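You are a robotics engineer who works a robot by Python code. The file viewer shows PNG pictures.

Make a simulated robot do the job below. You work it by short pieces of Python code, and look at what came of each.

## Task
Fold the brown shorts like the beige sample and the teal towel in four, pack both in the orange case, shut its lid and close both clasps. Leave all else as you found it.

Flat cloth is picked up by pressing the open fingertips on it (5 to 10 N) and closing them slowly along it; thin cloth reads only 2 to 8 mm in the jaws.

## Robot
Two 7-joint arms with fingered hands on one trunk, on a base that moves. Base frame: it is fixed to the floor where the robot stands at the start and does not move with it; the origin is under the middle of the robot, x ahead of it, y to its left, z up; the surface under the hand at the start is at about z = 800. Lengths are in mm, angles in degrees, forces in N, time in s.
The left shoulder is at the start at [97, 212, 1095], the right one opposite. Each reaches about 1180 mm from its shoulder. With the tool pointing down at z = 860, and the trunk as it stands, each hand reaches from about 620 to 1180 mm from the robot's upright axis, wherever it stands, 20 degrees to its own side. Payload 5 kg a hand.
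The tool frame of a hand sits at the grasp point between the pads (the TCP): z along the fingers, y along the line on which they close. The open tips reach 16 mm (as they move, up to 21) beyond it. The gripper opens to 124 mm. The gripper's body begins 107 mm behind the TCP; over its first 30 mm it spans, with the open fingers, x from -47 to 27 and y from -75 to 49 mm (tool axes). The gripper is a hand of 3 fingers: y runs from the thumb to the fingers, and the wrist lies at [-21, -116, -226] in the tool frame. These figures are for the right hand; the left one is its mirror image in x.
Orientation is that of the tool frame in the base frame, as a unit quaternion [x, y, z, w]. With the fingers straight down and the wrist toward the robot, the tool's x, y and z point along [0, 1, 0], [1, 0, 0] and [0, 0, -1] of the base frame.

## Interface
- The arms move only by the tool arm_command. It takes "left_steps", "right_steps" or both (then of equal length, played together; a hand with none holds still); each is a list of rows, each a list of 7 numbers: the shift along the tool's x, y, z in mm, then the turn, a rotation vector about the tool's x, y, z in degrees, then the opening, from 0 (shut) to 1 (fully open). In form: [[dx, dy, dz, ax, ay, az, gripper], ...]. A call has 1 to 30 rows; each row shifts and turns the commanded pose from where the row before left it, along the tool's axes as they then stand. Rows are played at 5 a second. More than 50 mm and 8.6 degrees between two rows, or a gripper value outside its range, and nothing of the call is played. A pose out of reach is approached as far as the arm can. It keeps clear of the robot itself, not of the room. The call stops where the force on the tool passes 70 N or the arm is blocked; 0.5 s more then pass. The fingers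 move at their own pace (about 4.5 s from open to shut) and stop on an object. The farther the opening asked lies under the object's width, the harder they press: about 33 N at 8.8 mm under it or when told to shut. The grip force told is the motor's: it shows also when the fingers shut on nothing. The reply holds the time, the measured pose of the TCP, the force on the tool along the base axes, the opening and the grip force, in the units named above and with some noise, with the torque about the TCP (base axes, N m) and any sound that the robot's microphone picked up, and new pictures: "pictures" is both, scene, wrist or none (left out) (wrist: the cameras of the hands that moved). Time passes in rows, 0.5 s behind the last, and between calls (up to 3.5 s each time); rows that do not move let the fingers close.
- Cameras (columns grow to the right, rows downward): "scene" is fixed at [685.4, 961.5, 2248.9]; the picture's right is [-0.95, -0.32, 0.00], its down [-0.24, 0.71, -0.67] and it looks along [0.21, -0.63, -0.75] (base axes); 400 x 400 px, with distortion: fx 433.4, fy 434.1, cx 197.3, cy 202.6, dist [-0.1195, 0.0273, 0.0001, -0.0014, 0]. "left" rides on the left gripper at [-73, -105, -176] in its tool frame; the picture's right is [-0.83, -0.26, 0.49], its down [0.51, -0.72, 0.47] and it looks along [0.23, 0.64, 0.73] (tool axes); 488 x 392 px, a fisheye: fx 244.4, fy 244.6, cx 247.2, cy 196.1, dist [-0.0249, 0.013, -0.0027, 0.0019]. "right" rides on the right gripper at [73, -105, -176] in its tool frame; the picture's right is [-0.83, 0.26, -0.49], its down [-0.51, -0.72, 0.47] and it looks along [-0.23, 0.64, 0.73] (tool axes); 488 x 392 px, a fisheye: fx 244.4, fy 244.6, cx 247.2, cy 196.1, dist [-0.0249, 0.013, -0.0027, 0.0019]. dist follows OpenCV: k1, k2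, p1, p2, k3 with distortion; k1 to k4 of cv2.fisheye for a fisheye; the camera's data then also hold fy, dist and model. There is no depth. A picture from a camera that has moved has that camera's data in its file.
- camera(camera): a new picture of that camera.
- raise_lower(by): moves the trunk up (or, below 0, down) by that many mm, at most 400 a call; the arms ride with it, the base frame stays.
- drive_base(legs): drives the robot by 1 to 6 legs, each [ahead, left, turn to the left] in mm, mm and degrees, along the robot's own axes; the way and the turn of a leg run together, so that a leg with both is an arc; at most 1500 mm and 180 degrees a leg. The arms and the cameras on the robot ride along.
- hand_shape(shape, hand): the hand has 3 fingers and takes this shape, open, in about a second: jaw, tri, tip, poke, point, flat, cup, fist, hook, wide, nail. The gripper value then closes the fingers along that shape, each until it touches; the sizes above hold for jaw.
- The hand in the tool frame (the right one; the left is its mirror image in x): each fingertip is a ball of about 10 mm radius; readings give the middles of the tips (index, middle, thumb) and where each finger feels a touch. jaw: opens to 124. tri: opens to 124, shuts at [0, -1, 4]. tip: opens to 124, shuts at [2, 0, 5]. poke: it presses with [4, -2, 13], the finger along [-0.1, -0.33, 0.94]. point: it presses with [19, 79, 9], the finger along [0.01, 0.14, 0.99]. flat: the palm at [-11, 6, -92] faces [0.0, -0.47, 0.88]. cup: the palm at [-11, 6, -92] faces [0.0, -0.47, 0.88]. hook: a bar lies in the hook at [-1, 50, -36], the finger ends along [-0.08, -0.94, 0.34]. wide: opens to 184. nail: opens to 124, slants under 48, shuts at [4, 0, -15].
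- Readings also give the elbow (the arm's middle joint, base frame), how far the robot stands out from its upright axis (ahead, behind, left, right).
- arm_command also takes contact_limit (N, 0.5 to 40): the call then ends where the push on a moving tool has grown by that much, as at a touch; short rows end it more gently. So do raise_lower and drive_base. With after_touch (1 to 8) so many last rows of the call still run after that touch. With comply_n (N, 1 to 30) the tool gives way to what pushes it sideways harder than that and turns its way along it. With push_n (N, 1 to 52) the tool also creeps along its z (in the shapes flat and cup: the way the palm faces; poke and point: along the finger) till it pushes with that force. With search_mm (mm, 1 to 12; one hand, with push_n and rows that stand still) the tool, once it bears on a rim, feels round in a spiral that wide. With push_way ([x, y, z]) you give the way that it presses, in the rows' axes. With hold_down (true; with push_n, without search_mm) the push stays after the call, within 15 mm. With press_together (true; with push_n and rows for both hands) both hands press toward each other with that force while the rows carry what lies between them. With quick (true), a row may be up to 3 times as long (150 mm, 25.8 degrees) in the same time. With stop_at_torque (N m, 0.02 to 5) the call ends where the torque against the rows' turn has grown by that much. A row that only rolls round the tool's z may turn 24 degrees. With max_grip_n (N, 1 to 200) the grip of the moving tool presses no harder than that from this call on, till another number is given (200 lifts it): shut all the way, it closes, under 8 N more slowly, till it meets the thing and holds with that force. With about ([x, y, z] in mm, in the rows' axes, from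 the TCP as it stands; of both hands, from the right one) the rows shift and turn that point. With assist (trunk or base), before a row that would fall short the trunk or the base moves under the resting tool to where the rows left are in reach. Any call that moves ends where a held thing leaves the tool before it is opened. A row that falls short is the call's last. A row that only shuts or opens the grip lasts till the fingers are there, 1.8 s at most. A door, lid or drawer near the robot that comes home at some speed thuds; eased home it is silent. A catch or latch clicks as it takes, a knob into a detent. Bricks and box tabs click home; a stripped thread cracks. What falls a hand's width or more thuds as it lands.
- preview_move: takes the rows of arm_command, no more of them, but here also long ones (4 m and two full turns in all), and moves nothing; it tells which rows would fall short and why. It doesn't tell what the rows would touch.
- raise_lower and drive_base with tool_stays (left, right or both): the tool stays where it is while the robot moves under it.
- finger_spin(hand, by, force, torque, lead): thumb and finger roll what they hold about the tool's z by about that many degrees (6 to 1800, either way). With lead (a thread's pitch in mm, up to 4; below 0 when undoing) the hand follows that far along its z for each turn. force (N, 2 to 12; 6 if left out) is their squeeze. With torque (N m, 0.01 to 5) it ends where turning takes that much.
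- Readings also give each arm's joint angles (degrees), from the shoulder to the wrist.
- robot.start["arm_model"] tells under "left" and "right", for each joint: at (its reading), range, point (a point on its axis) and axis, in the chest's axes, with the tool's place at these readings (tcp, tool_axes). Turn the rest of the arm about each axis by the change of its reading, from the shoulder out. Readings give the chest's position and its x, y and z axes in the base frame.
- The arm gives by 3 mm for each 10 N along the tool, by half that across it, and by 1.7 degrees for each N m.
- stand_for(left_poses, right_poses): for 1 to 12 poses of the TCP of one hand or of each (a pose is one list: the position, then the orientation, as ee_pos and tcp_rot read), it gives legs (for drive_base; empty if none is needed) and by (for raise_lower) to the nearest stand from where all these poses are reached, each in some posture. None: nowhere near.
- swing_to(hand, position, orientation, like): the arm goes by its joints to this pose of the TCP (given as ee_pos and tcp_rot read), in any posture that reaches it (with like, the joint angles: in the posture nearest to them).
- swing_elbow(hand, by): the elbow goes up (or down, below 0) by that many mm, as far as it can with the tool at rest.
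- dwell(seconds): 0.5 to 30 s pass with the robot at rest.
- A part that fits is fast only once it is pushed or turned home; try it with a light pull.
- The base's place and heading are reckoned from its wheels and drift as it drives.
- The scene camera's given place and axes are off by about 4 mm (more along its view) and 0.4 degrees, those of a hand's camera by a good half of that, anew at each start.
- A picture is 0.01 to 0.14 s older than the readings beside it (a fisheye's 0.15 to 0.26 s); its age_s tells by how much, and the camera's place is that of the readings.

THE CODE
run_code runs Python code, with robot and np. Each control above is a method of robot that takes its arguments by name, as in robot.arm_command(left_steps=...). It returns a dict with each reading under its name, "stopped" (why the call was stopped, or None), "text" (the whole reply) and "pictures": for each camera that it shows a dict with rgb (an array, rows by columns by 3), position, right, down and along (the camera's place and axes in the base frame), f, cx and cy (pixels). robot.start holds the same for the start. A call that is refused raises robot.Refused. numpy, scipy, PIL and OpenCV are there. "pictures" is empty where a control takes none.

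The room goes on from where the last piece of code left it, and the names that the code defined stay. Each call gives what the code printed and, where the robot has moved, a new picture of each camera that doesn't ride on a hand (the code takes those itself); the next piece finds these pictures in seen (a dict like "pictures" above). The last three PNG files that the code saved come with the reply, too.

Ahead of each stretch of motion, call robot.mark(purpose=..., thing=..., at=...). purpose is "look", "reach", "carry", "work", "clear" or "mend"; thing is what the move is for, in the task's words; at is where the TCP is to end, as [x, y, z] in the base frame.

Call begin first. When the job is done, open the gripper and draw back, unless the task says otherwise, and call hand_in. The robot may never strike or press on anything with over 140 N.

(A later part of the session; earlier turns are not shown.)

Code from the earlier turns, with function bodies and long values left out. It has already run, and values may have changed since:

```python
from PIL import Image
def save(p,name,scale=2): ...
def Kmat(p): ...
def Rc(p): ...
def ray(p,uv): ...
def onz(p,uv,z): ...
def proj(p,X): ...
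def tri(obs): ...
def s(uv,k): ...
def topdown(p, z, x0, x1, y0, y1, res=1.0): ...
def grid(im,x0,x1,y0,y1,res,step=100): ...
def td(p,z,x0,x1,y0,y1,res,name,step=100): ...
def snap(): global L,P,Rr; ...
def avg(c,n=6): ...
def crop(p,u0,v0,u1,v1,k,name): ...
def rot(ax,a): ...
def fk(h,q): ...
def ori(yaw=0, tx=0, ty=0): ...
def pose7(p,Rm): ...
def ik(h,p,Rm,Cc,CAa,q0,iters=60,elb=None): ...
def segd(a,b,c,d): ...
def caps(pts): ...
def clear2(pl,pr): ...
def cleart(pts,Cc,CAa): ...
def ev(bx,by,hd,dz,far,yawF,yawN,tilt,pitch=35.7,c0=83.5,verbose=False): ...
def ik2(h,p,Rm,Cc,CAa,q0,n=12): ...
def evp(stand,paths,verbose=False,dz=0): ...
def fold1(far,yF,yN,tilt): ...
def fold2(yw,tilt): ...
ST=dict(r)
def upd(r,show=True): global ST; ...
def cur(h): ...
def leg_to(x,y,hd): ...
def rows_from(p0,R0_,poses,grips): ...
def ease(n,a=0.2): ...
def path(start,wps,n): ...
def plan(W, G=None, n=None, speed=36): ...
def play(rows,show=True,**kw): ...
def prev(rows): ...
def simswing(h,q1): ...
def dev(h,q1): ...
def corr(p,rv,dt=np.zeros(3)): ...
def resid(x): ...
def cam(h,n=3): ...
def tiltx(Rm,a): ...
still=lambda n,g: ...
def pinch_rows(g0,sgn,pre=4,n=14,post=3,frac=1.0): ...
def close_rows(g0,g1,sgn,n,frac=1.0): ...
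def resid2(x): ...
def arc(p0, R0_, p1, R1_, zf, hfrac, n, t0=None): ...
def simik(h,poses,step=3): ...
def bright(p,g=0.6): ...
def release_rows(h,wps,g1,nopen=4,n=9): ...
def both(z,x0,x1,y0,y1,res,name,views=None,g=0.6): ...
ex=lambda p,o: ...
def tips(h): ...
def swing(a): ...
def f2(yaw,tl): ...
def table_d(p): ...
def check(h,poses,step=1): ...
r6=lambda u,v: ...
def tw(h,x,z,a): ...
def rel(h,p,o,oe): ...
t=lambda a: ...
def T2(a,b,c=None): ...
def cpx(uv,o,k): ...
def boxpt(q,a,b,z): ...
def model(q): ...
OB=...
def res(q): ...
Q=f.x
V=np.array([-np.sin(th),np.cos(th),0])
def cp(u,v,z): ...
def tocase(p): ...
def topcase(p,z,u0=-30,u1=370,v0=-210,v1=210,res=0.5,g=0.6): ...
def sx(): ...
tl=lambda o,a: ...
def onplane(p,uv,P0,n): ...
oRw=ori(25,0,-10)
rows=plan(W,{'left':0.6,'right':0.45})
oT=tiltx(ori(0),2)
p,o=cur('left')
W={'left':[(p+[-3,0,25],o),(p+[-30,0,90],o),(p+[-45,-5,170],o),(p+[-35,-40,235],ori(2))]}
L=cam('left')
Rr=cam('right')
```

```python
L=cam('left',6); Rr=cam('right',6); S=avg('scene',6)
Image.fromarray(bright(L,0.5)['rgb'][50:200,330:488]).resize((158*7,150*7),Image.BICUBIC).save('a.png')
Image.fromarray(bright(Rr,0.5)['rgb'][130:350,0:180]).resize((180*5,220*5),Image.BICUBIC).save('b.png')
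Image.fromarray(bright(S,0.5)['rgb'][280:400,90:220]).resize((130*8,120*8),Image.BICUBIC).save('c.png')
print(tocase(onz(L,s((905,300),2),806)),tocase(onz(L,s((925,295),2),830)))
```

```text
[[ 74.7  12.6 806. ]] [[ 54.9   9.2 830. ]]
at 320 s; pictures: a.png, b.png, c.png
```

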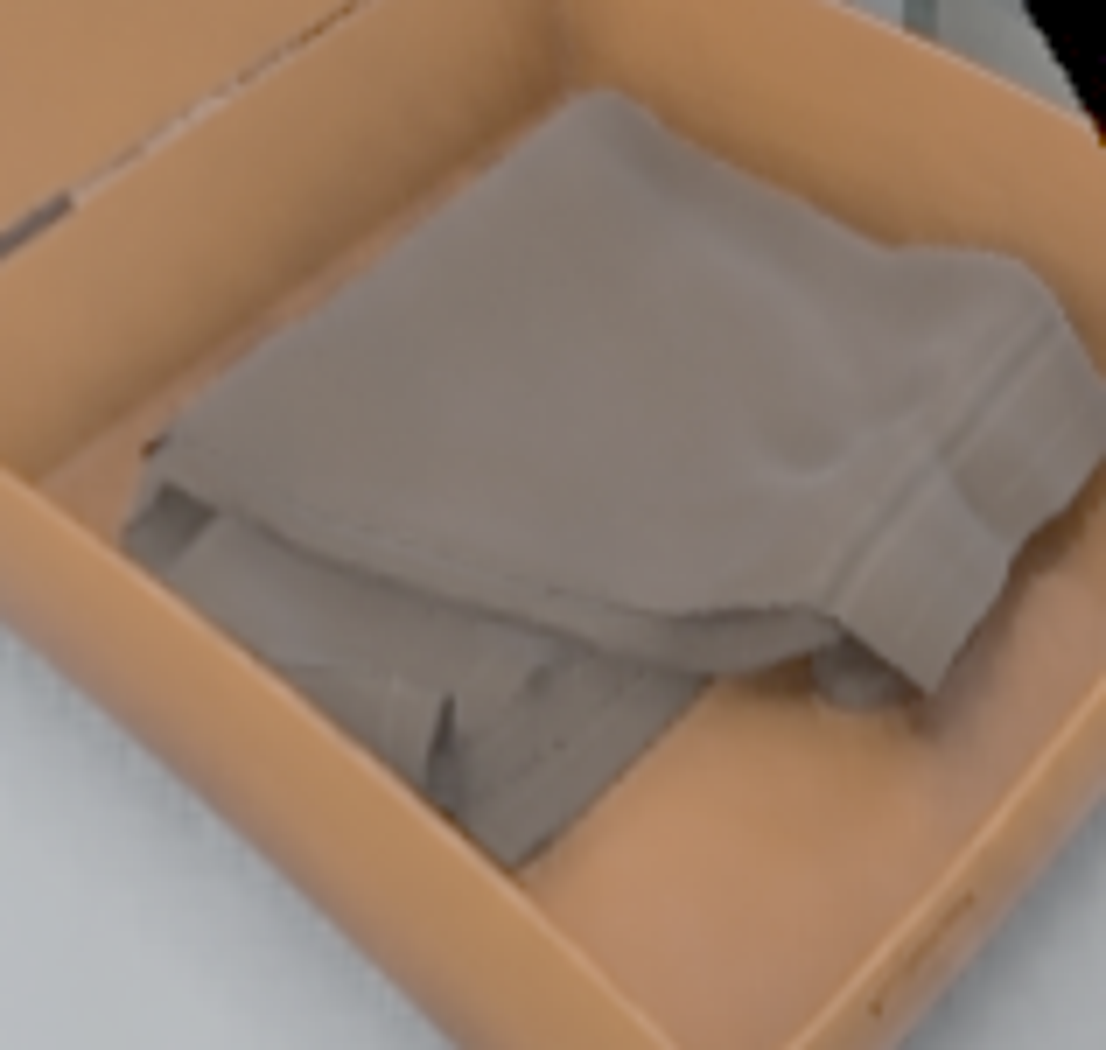

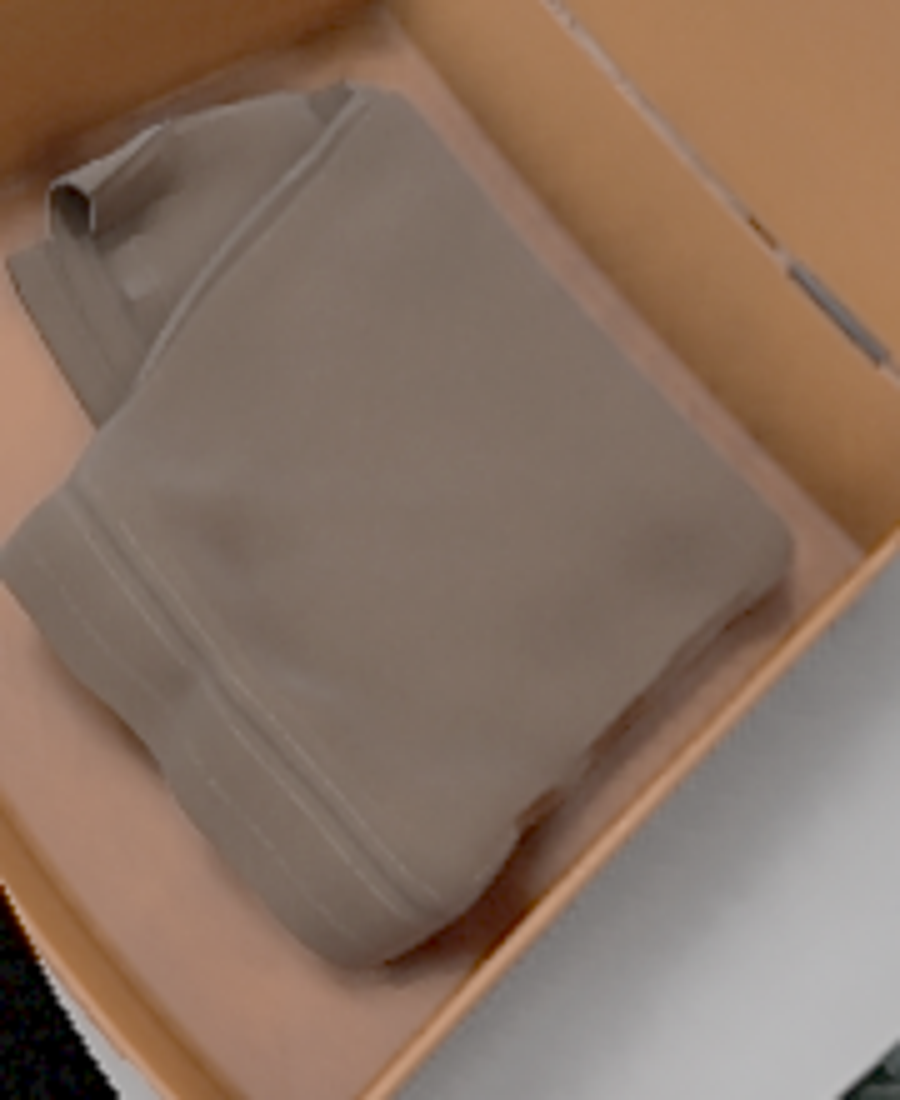

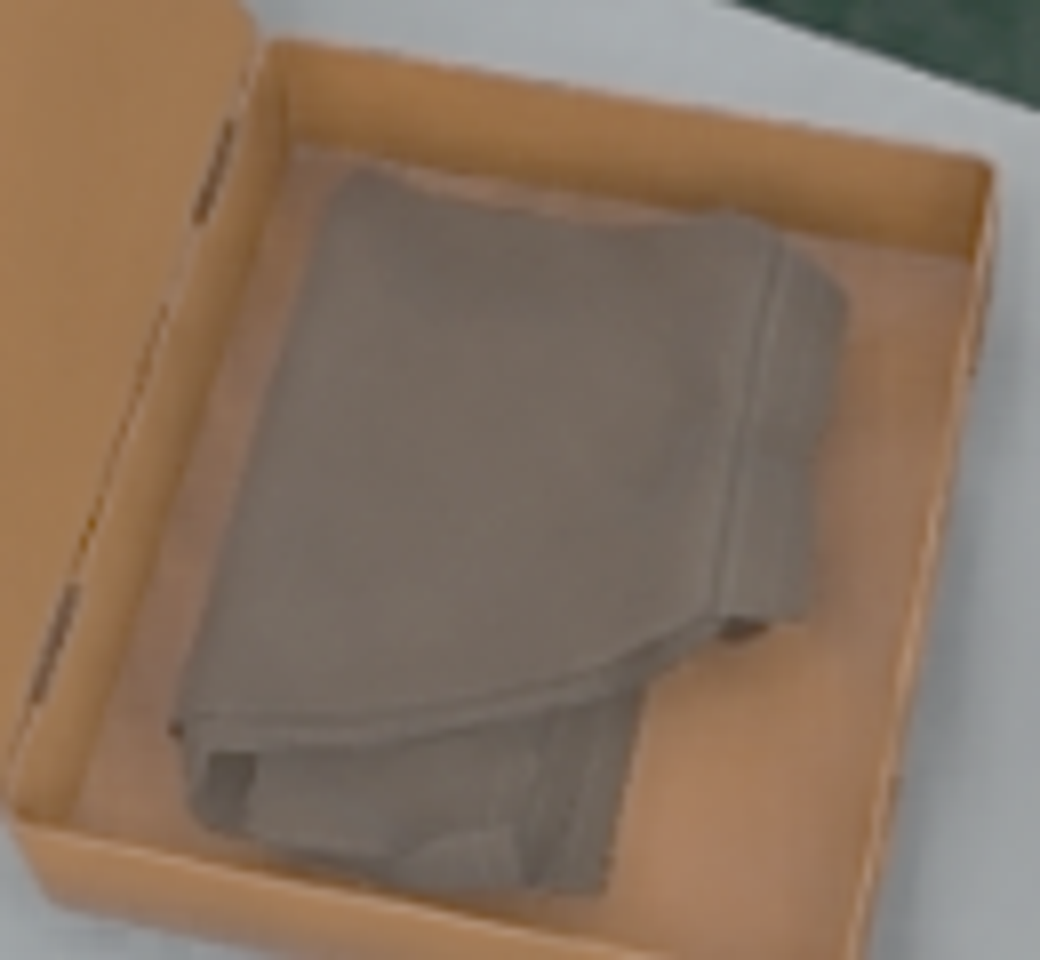

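```python
def T3(a,b,c):
    o=[]
    if a: o.append((L,cpx(a,(330,50),7)))
    if b: o.append((Rr,cpx(b,(0,130),5)))
    if c: o.append((sx(),cpx(c,(90,280),8)))
    X,e=tri(o); return tocase(X).tolist(),e
print('ridge L',T3((820,605),(70,482),(710,615)))
print('ridge mid',T3((935,455),(205,668),(738,455)))
print('ridge R',T3((1055,310),(430,920),(780,250)))
print('band L corner',T3((932,695),None,(805,622)))
print('band mid edge',T3((1012,548),(163,770),(815,462)))
print('band R',T3(None,(345,968),(848,300)))
print('hem corner',T3((515,868),(8,258),(603,892)))
print('fold R',T3((600,90),(795,545),(355,168)))
print('fold L',T3((175,415),(385,88),(188,712)))
print('inner tip',T3((850,712),None,(735,640)))
print('curl',T3((447,697),(92,190),(512,828)))
```

```text
ridge L ([87.1, 27.3, 845.0], [1.6, 1.3, 1.0])
ridge mid ([91.0, -49.5, 843.6], [2.9, 2.6, 2.0])
ridge R ([93.7, -151.7, 838.9], [3.0, 3.2, 2.2])
band L corner ([46.6, 28.6, 849.9], [0.3, 0.2])
band mid edge ([59.8, -59.3, 822.3], [2.8, 2.5, 1.5])
band R ([60.4, -144.3, 798.8], [0.7, 0.3])
hem corner ([110.0, 140.8, 813.5], [0.5, 0.0, 0.4])
fold R ([293.6, -152.1, 834.2], [1.8, 0.7, 1.0])
fold L ([288.3, 106.8, 841.7], [1.1, 1.8, 1.1])
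inner tip ([75.3, 25.0, 812.1], [1.6, 1.1])
curl ([149.1, 128.8, 840.2], [1.0, 0.2, 0.7])
at 320 s; pictures: none, as the robot has not moved
```

```python
oT9=ori(9)
W={'left':[(cp(85,200,1058),ori(6)),(cp(110,30,1035),oT9),(cp(122,-32,985),oT9)]}
rows=plan(W,speed=30); print(prev(rows)['text'][:40]); simik('left',W['left']+[(cp(240,-32,855),oT9)],1)
play(rows)
L=cam('left');Rr=cam('right');S=avg('scene',4); save(bright(L,0.7),'L.png',2); save(bright(Rr,0.7),'R.png',2);crop(bright(S,0.7),60,250,260,400,5,'c.png')
```

```text
17 rows; every row is in reach
left fingertips at the last pose, as now bent (base frame): [[982.0, 395.0, 982.0], [979.0, 420.0, 982.0], [953.0, 399.0, 984.0]]
every row is in reach
left fingertips at
left 0 [ 889.2  624.5 1058. ] [125.3  53.4 -64.2 115.5  69.4 -92.4  53.8] 0 elb [ 511.2  944.6 1105.4] wr [ 771.6  633.5 1283.5]
left 1 [ 940.6  460.5 1035. ] [126.8  33.7 -70.  109.7  61.7 -97.7  68.5] 0 elb [ 635.1  836.2 1111.9] wr [ 822.9  463.4 1260.6]
left 2 [962.2 401.2 985. ] [124.3  27.3 -73.6 106.6  56.8 -96.   72.3] 0 elb [ 667.2  792.2 1091.1] wr [ 844.4  404.1 1210.6]
left 3 [1078.7  419.7  855. ] [116.9  23.3 -78.8  88.9  48.3 -80.9  64.5] 0 elb [ 680.3  761.5 1028.9] wr [ 961.   422.6 1080.6]
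t 324.0 stopped None base [198.0, 309.0, 9.3] chest [280.2, 322.9, 1106.4]
  left [963.6, 401.6, 985.6] F [0.5, -0.3, -0.6] open 15.8 grip 21.1 q [124.9, 27.6, -74.6, 106.7, 56.8, -95.1, 72.6]
  right [1066.2, 211.9, 1089.4] F [0.2, 0.3, 0.2] open 54.4 grip 0.1 q [123.8, 51.8, -62.4, 102.1, 66.5, -78.2, 30.1]
  | left joints allow a turn about the tool's z of: [220.0, -130.0]
at 325 s; pictures: scene, L.png, R.png, c.png
```

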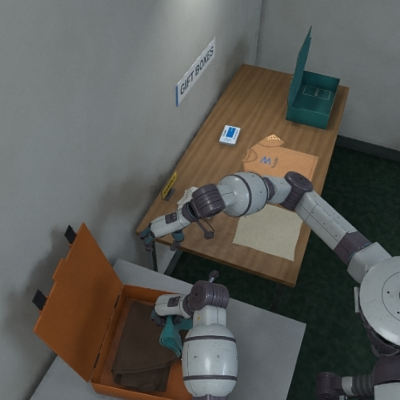

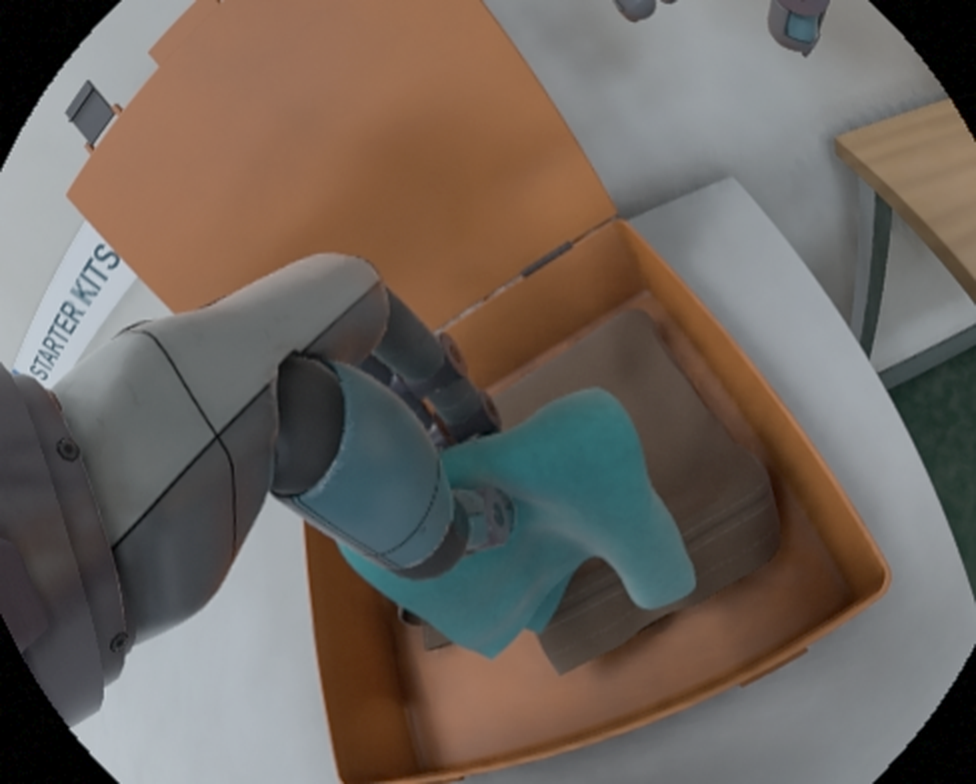

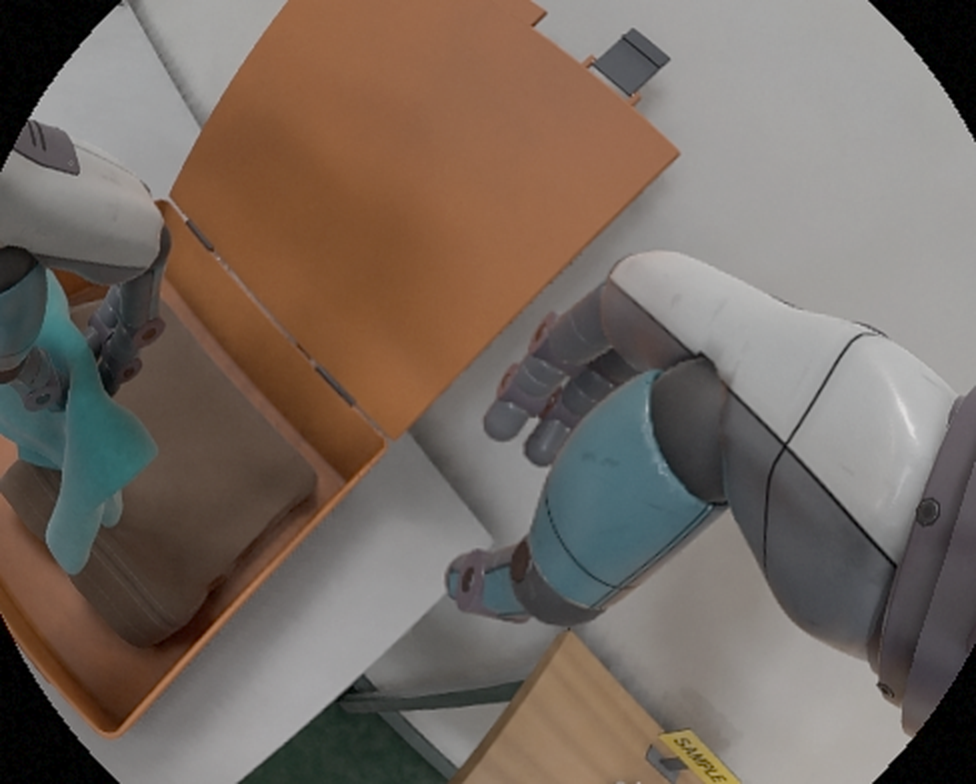

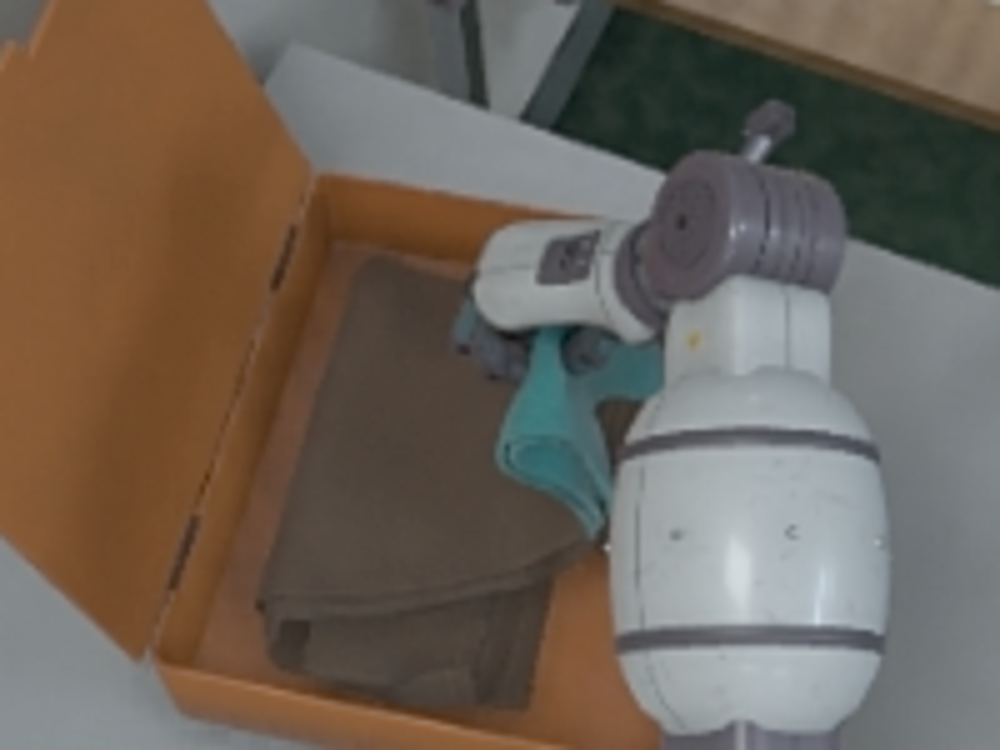

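```python
print(tocase(T2((655,608),(75,572))[0]),T2((655,608),(75,572))[1])
print(tocase(T2((600,388),(157,452))[0]),T2((600,388),(157,452))[1])
X,e=tri([(L,s((492,657),2)),(sx(),cpx((595,535),(60,250),5))]); print(tocase(X),e)
for v in (-60,-80,-100): print(tocase(onplane(Rr,s((112,525),2),cp(0,v,0),V)))
Image.fromarray(bright(Rr,0.6)['rgb'][110:330,0:130]).resize((130*5,220*5),Image.BICUBIC).save('b.png')
```

```text
[ 68.  -54.4 786.2] [4.9, 4.5]
[133.7 -97.4 989.5] [1.0, 0.8]
[ 76.3  45.1 877.8] [4.5, 1.9]
[114.8 -60.  817.5]
[104.8 -80.  883.3]
[  94.7 -100.   949.1]
at 325 s; pictures: b.png
```

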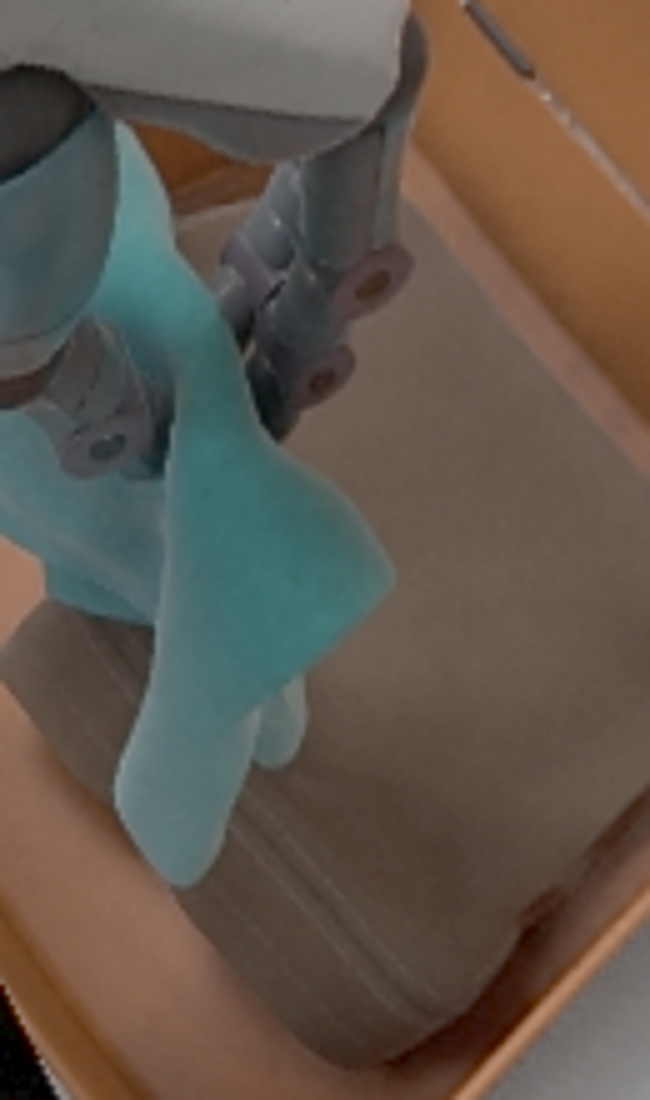

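```python
vT=-35
W={'left':[(cp(146,vT,955),oT9),(cp(188,vT,910),tl(oT9,4)),(cp(224,vT,875),tl(oT9,10)),(cp(240,vT,860),tl(oT9,14))]}
play(plan(W,n=13))
L=cam('left');Rr=cam('right');S=avg('scene',4); save(bright(L,0.7),'L.png',2); save(bright(Rr,0.7),'R.png',2);crop(bright(S,0.7),60,250,260,400,5,'c.png')
```

```text
t 327.8 stopped None base [198.0, 309.0, 9.2] chest [279.7, 323.0, 1106.6]
  left [1078.7, 416.6, 860.2] F [0.4, -0.1, -0.4] open 14.4 grip 21.2 q [118.5, 18.9, -77.0, 77.3, 62.0, -85.7, 56.0]
  right [1065.8, 212.0, 1089.9] F [0.1, 0.3, -0.3] open 54.4 grip 0.1 q [123.8, 51.8, -62.4, 102.1, 66.5, -78.2, 30.1]
  | left joints allow a turn about the tool's z of: [110.0, -90.0]
at 328 s; pictures: scene, L.png, R.png, c.png
```

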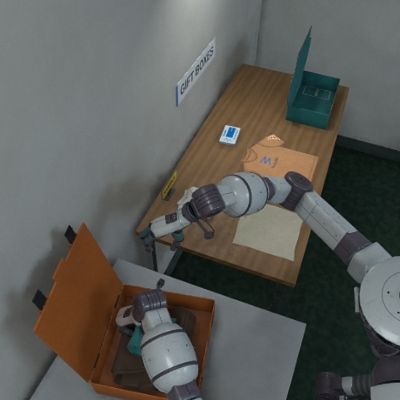

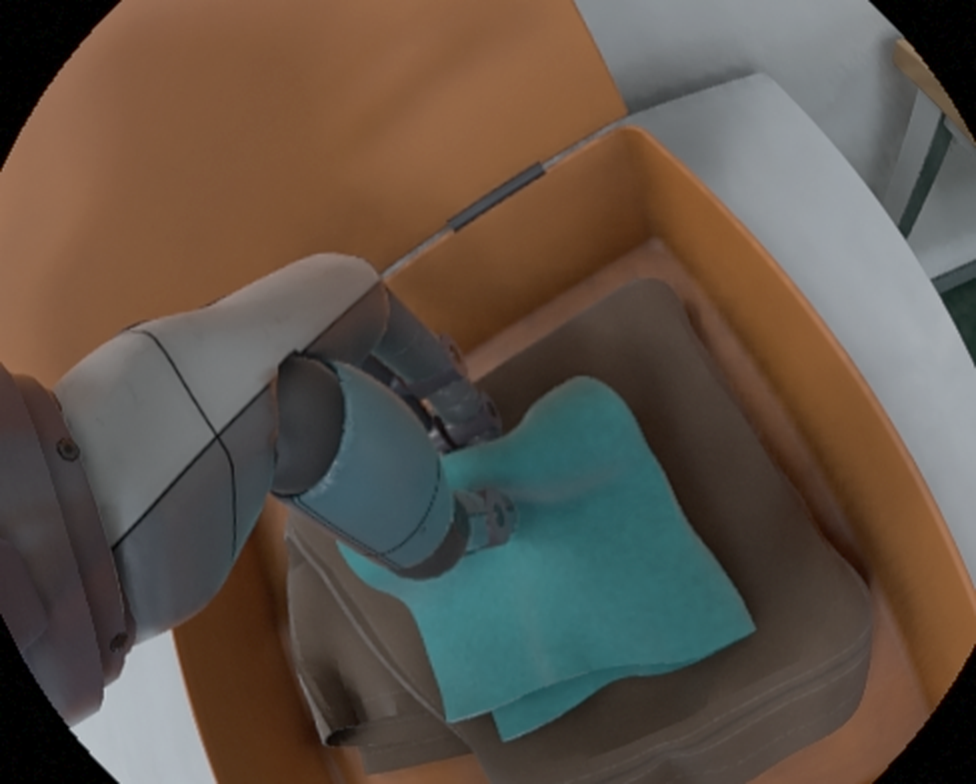

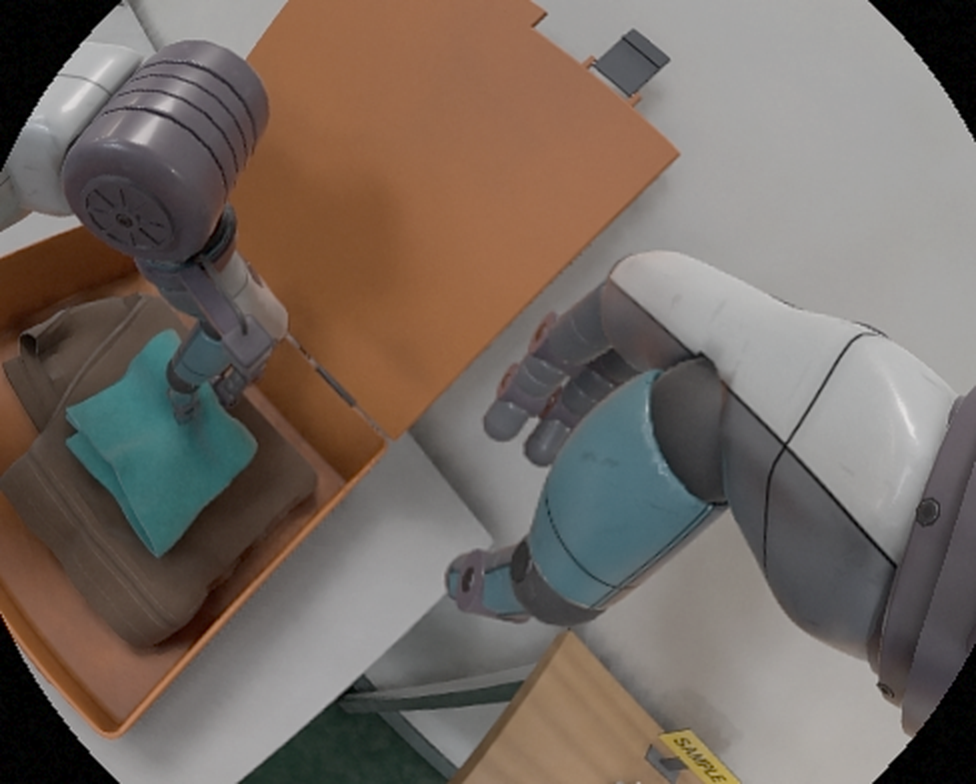

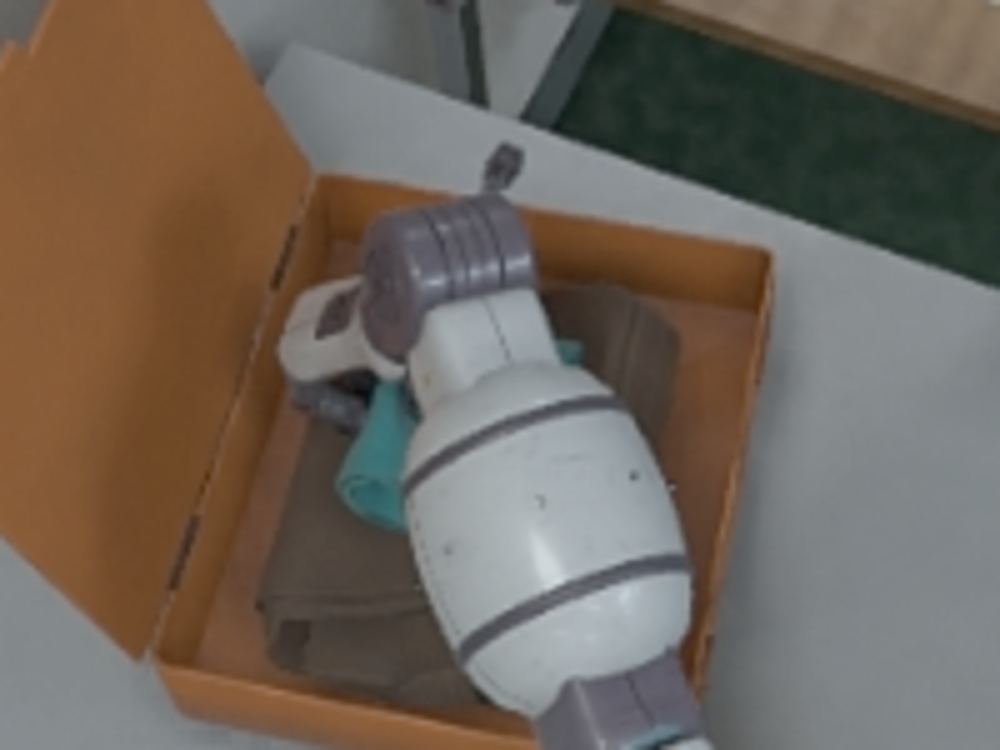

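```python
robot.mark(purpose='clear',thing='teal towel',at=[float(x) for x in cp(190,60,1010)])
ps=[(cp(240+i*2.5,vT,860+i*0.8),tl(oT9,14-3*i)) for i in range(1,7)]
ps+=path(ps[-1],[(cp(272,vT,876),tl(oT9,-16)),(cp(274,vT,915),tl(oT9,-18)),(cp(245,vT+35,970),tl(oT9,-10)),(cp(190,60,1010),oT9)],14)[0]
rows={'left_steps':rows_from(*cur('left'),ps,[0.14,0.2,0.26,0.31,0.35,0.36]+[0.36]*14)}
play(rows,max_grip_n=200)
L=cam('left');Rr=cam('right');S=avg('scene',4); save(bright(L,0.7),'L.png',2); save(bright(Rr,0.7),'R.png',2)
Image.fromarray(np.hstack([topcase(L,848,res=0.7),topcase(Rr,848,res=0.7),topcase(sx(),848,res=0.7)])).save('a.png')
```

```text
t 332.5 stopped None base [198.0, 309.0, 9.2] chest [280.0, 323.2, 1105.6]
  left [1015.6, 502.0, 1010.7] F [0.7, 0.2, -0.3] open 42.5 grip 0.1 q [126.3, 34.0, -73.4, 99.2, 59.9, -89.3, 60.7]
  right [1066.0, 212.2, 1089.8] F [0.0, 0.1, 0.1] open 54.4 grip 0.2 q [123.9, 51.8, -62.3, 102.0, 66.5, -78.3, 30.1]
  | left joints allow a turn about the tool's z of: [190.0, -140.0]
at 332 s; pictures: scene, L.png, R.png, a.png
```

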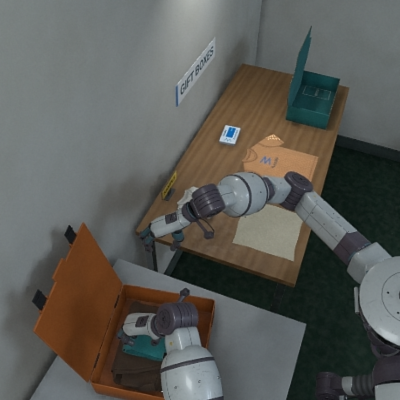

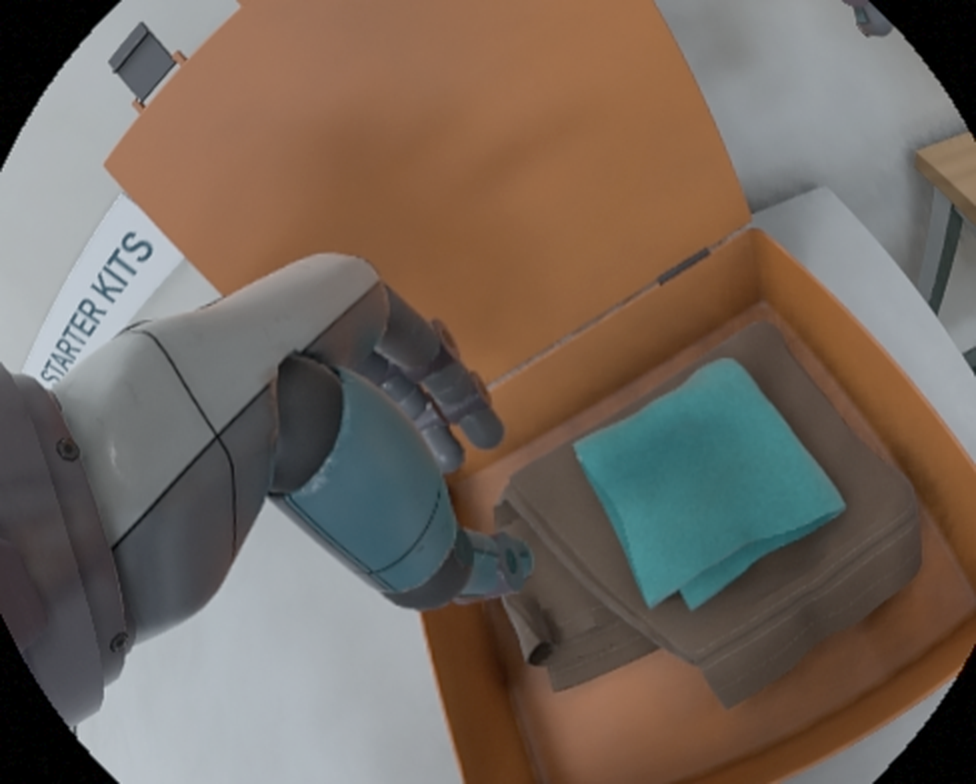

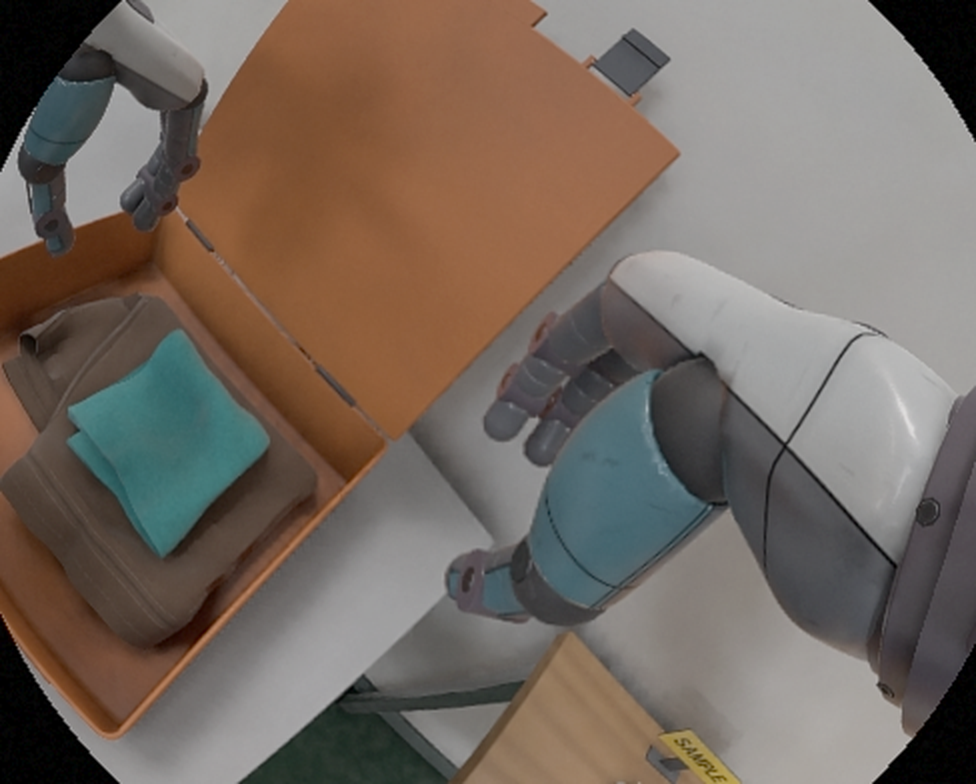

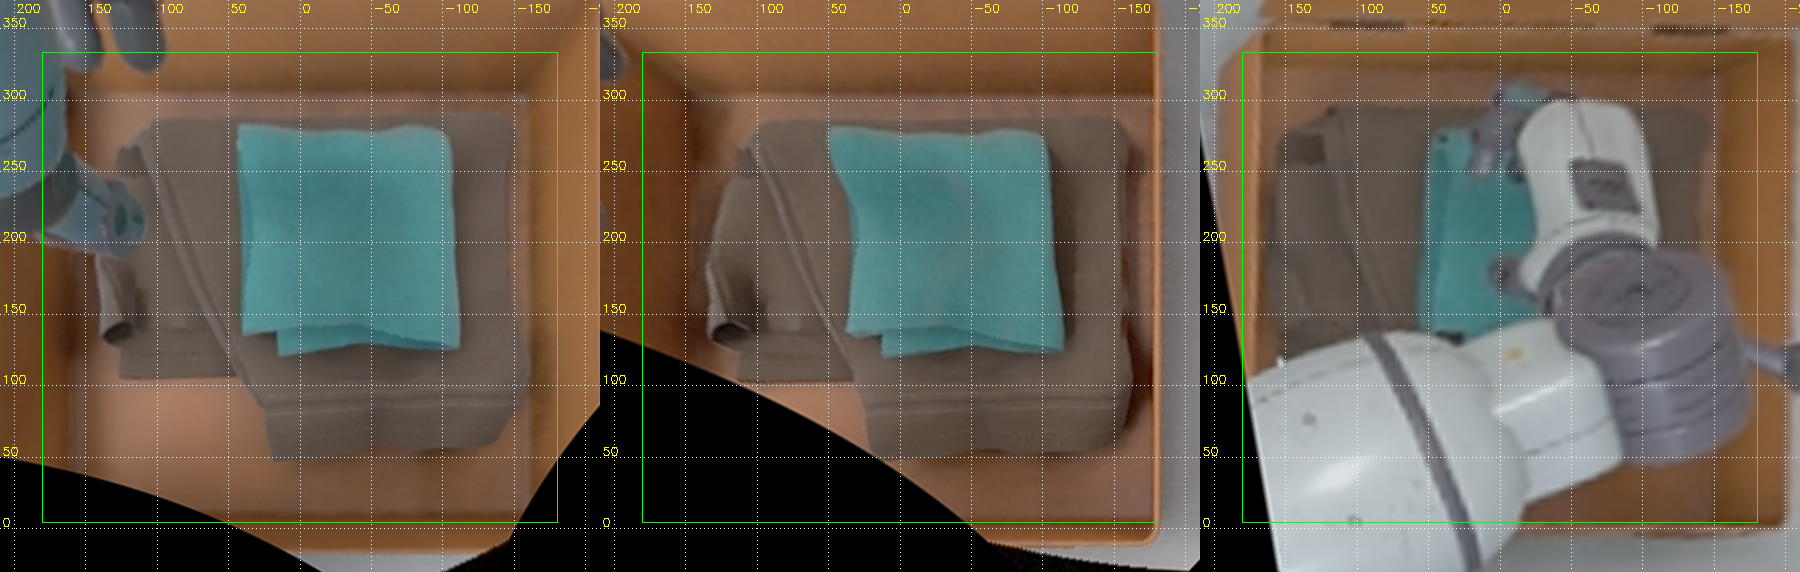

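```python
La,Ra,Sa=OB[0][0],OB[2][0],OB[-1][0]
L=cam('left',8);Rr=cam('right',8)
def cr(p,u0,v0,w,h,k,g=0.7): return np.array(Image.fromarray(bright(p,g)['rgb'][v0:v0+h,u0:u0+w]).resize((w*k,h*k),Image.BICUBIC))
Image.fromarray(np.hstack([cr(L,40,0,90,90,9),cr(Rr,255,0,90,90,9)])).save('a.png')
Image.fromarray(np.hstack([cr(La,120,0,160,130,5),cr(Ra,210,0,160,130,5)])).save('b.png')
Image.fromarray(cr(Sa,25,215,80,125,8)).save('c.png')
```

```text
at 332 s; pictures: a.png, b.png, c.png
```

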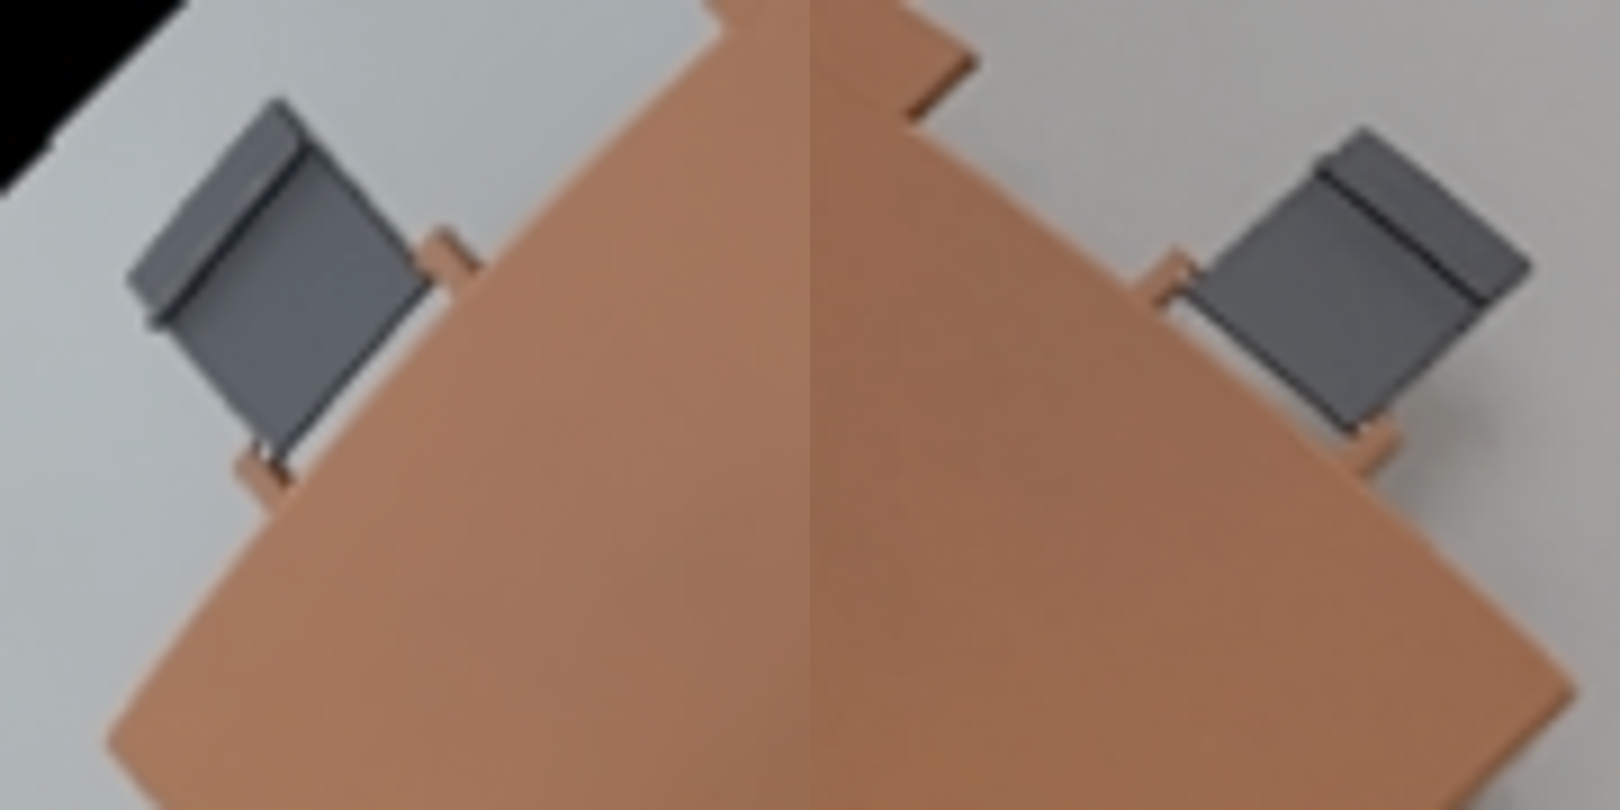

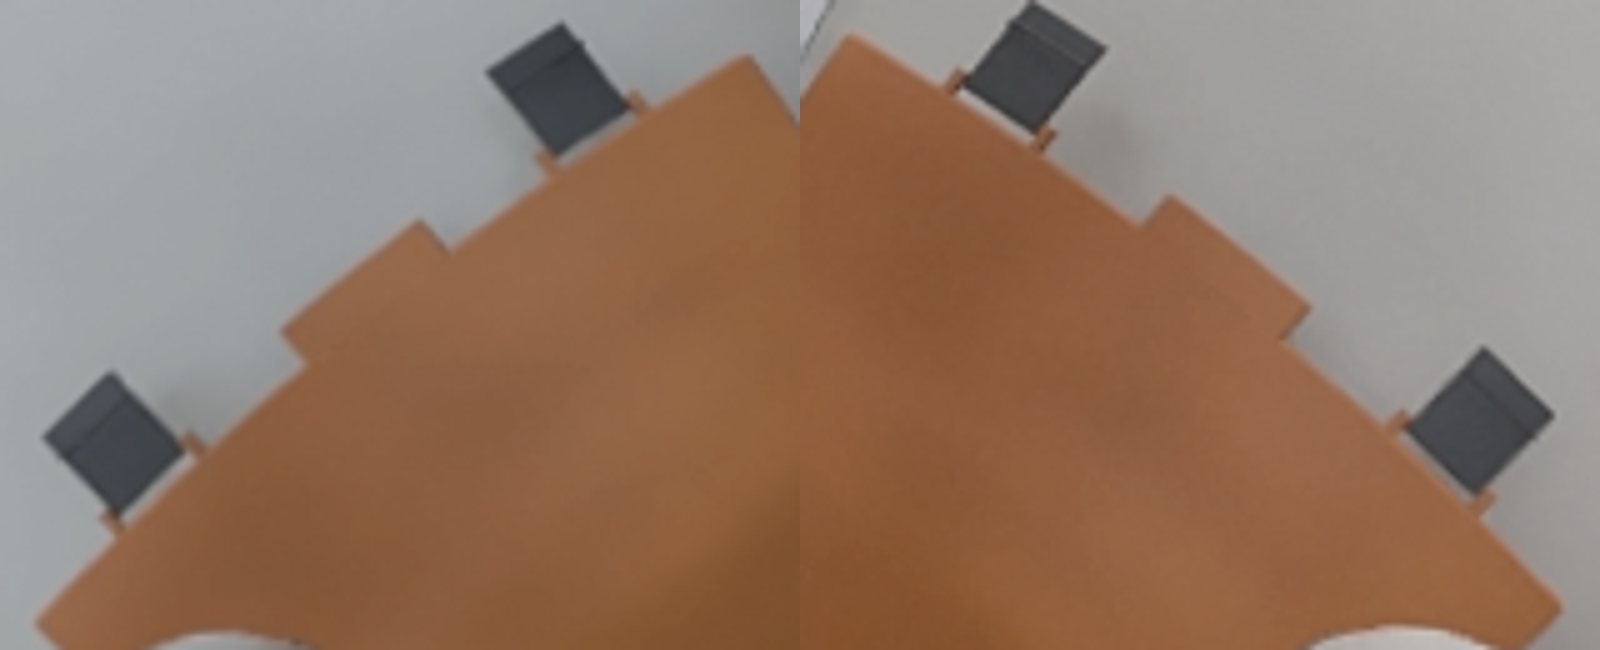

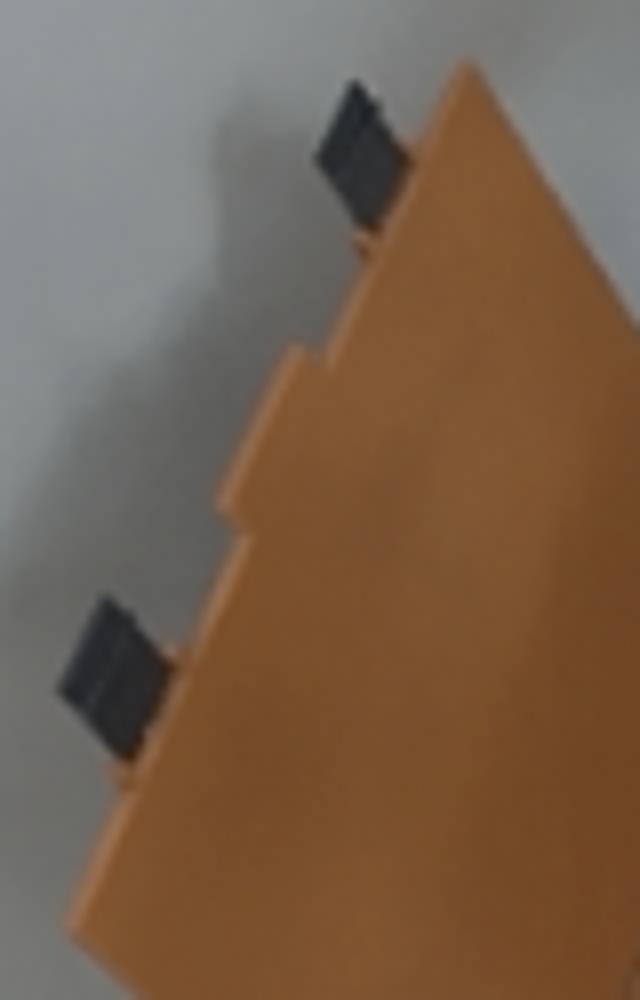

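```python
Sa2=dict(Sa); Sa2['position']=np.array(Sa['position'])-np.array([Q[9],Q[10],0])
def TT(l=None,r=None,la=None,ra=None,sa=None):
    o=[]
    if l: o.append((L,cpx(l,(40,0),9)))
    if r: o.append((Rr,cpx((r[0]-810,r[1]),(255,0),9)))
    if la: o.append((La,cpx(la,(120,0),5)))
    if ra: o.append((Ra,cpx((ra[0]-800,ra[1]),(210,0),5)))
    if sa: o.append((Sa2,cpx(sa,(25,215),8)))
    X,e=tri(o); return tocase(X),e
PT={'lidL':TT(l=(105,742),la=(35,622),ra=(850,34),sa=(65,928)),'lidR':TT(r=(1577,692),la=(750,54),ra=(1562,607),sa=(468,57)),
'tabL':TT(la=(280,330),ra=(1170,195),sa=(217,505)),'tabR':TT(r=(977,62),la=(420,220),ra=(1310,308),sa=(297,343)),
'cL tipL':TT(l=(126,278),la=(43,437),ra=(1032,2),sa=(56,690)),'cL tipR':TT(l=(278,96),la=(111,371),ra=(1107,47),sa=(106,594)),
'cL baseL':TT(l=(275,462),la=(117,517),ra=(962,86),sa=(130,765)),'cL baseR':TT(l=(435,283),la=(186,451),ra=(1036,133),sa=(180,672)),
'cR tipL':TT(r=(1363,126),la=(486,71),ra=(1484,346),sa=(314,158)),'cR tipR':TT(r=(1532,267),la=(563,22),ra=(1555,415),sa=(354,79)),
'cR baseL':TT(r=(1182,292),la=(555,158),ra=(1403,426),sa=(370,235)),'cR baseR':TT(r=(1353,435),la=(631,108),ra=(1476,495),sa=(412,163)),
'cL lipL':TT(l=(148,324),la=(66,455),ra=(1015,22)),'cR lipL':TT(r=(1314,168),la=(502,88),ra=(1465,365))}
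for k,v in PT.items(): print(k,v)
for a,b,nm in [((660,283),(316,364),'hR l'),((708,250),(354,403),'hR r'),((752,228),(387,441),'BR')]:
    X,e=tri([(L,s(a,2)),(Rr,s(b,2))]); print(nm,tocase(X),e)
print({k:v for k,v in ST.items() if 'stands' in k or 'trunk' in k or 'elbow' in k})
print([ (j['at'],j['range']) for j in robot.start['arm_model']['right']['joints']] if 'joints' in robot.start['arm_model']['right'] else robot.start['arm_model']['right'])
```

```text
lidL (array([ 422.6,  183.3, 1226.1]), [1.3, 1.1, 1.1, 1.0])
lidR (array([ 415.9, -181.9, 1227.3]), [1.4, 1.7, 0.3, 0.9])
tabL (array([ 425.2,   33.8, 1244.5]), [1.4, 1.0, 0.7])
tabR (array([ 424. ,  -34.7, 1243.6]), [1.1, 2.1, 0.6, 0.9])
cL tipL (array([ 434.3,  127.5, 1276.2]), [1.5, 1.5, 1.2, 1.3])
cL tipR (array([ 433.2,   91. , 1276.4]), [1.5, 1.5, 0.7, 1.2])
cL baseL (array([ 421.8,  128. , 1232.6]), [1.4, 1.6, 1.1, 1.1])
cL baseR (array([ 420. ,   91. , 1232.6]), [1.7, 1.7, 0.9, 0.7])
cR tipL (array([ 431.2,  -90.9, 1276.9]), [1.2, 2.0, 0.3, 1.0])
cR tipR (array([ 430.2, -127.5, 1276.9]), [1.4, 2.1, 0.1, 1.1])
cR baseL (array([ 420. ,  -90.5, 1233.2]), [1.3, 1.9, 0.5, 1.1])
cR baseR (array([ 417.3, -127. , 1233.3]), [1.7, 2.1, 0.2, 0.7])
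cL lipL (array([ 428.8,  127.7, 1265.4]), [1.7, 0.6, 1.3])
cR lipL (array([ 437. ,  -90.4, 1265.2]), [1.1, 1.2, 0.8])
hR l [331.8 -82.4 904.1] [0.4, 0.3]
hR r [ 335.6 -131.9  901.5] [0.4, 0.3]
BR [ 334.9 -177.1  897. ] [0.4, 0.4]
{'left_elbow': [633.9, 837.0, 1108.0], 'right_elbow': [704.9, -182.9, 1100.0], 'trunk travel left (down, up)': [-283.0, 281.0], 'stands out': [920.0, 300.0, 540.0, 660.0]}
{'at': [159.02, 31.06, -71.9, 71.01, 81.61, -104.48, 37.99], 'range': [[-66.0, 170.0], [-23.0, 147.0], [-147.0, 147.0], [2.0, 144.0], [-164.0, 164.0], [-115.0, 115.0], [-172.0, 172.0]], 'point': [[20.0, -128.0, 0.0], [20.0, -211.7, 0.0], [64.0, -285.8, 114.8], [162.6, -429.3, 403.1], [173.1, -371.3, 536.4], [170.6, -190.5, 776.2], [223.0, -190.7, 759.6]], 'axis': [[0.0, -1.0, 0.0], [0.9337, 0.0, -0.358], [0.3067, -0.516, 0.7998], [-0.9449, -0.2662, 0.1906], [-0.0085, 0.602, 0.7985], [0.1858, -0.7836, 0.5928], [0.9535, -0.002, -0.3015]], 'slides': [False, False, False, False, False, False, False], 'tcp': [395.7, -170.0, 659.5], 'tool_axes': [[-0.0003, 1.0, -0.0074], [0.8146, 0.0045, 0.58], [0.58, -0.0059, -0.8146]]}
at 332 s; pictures: none, as the robot has not moved
```

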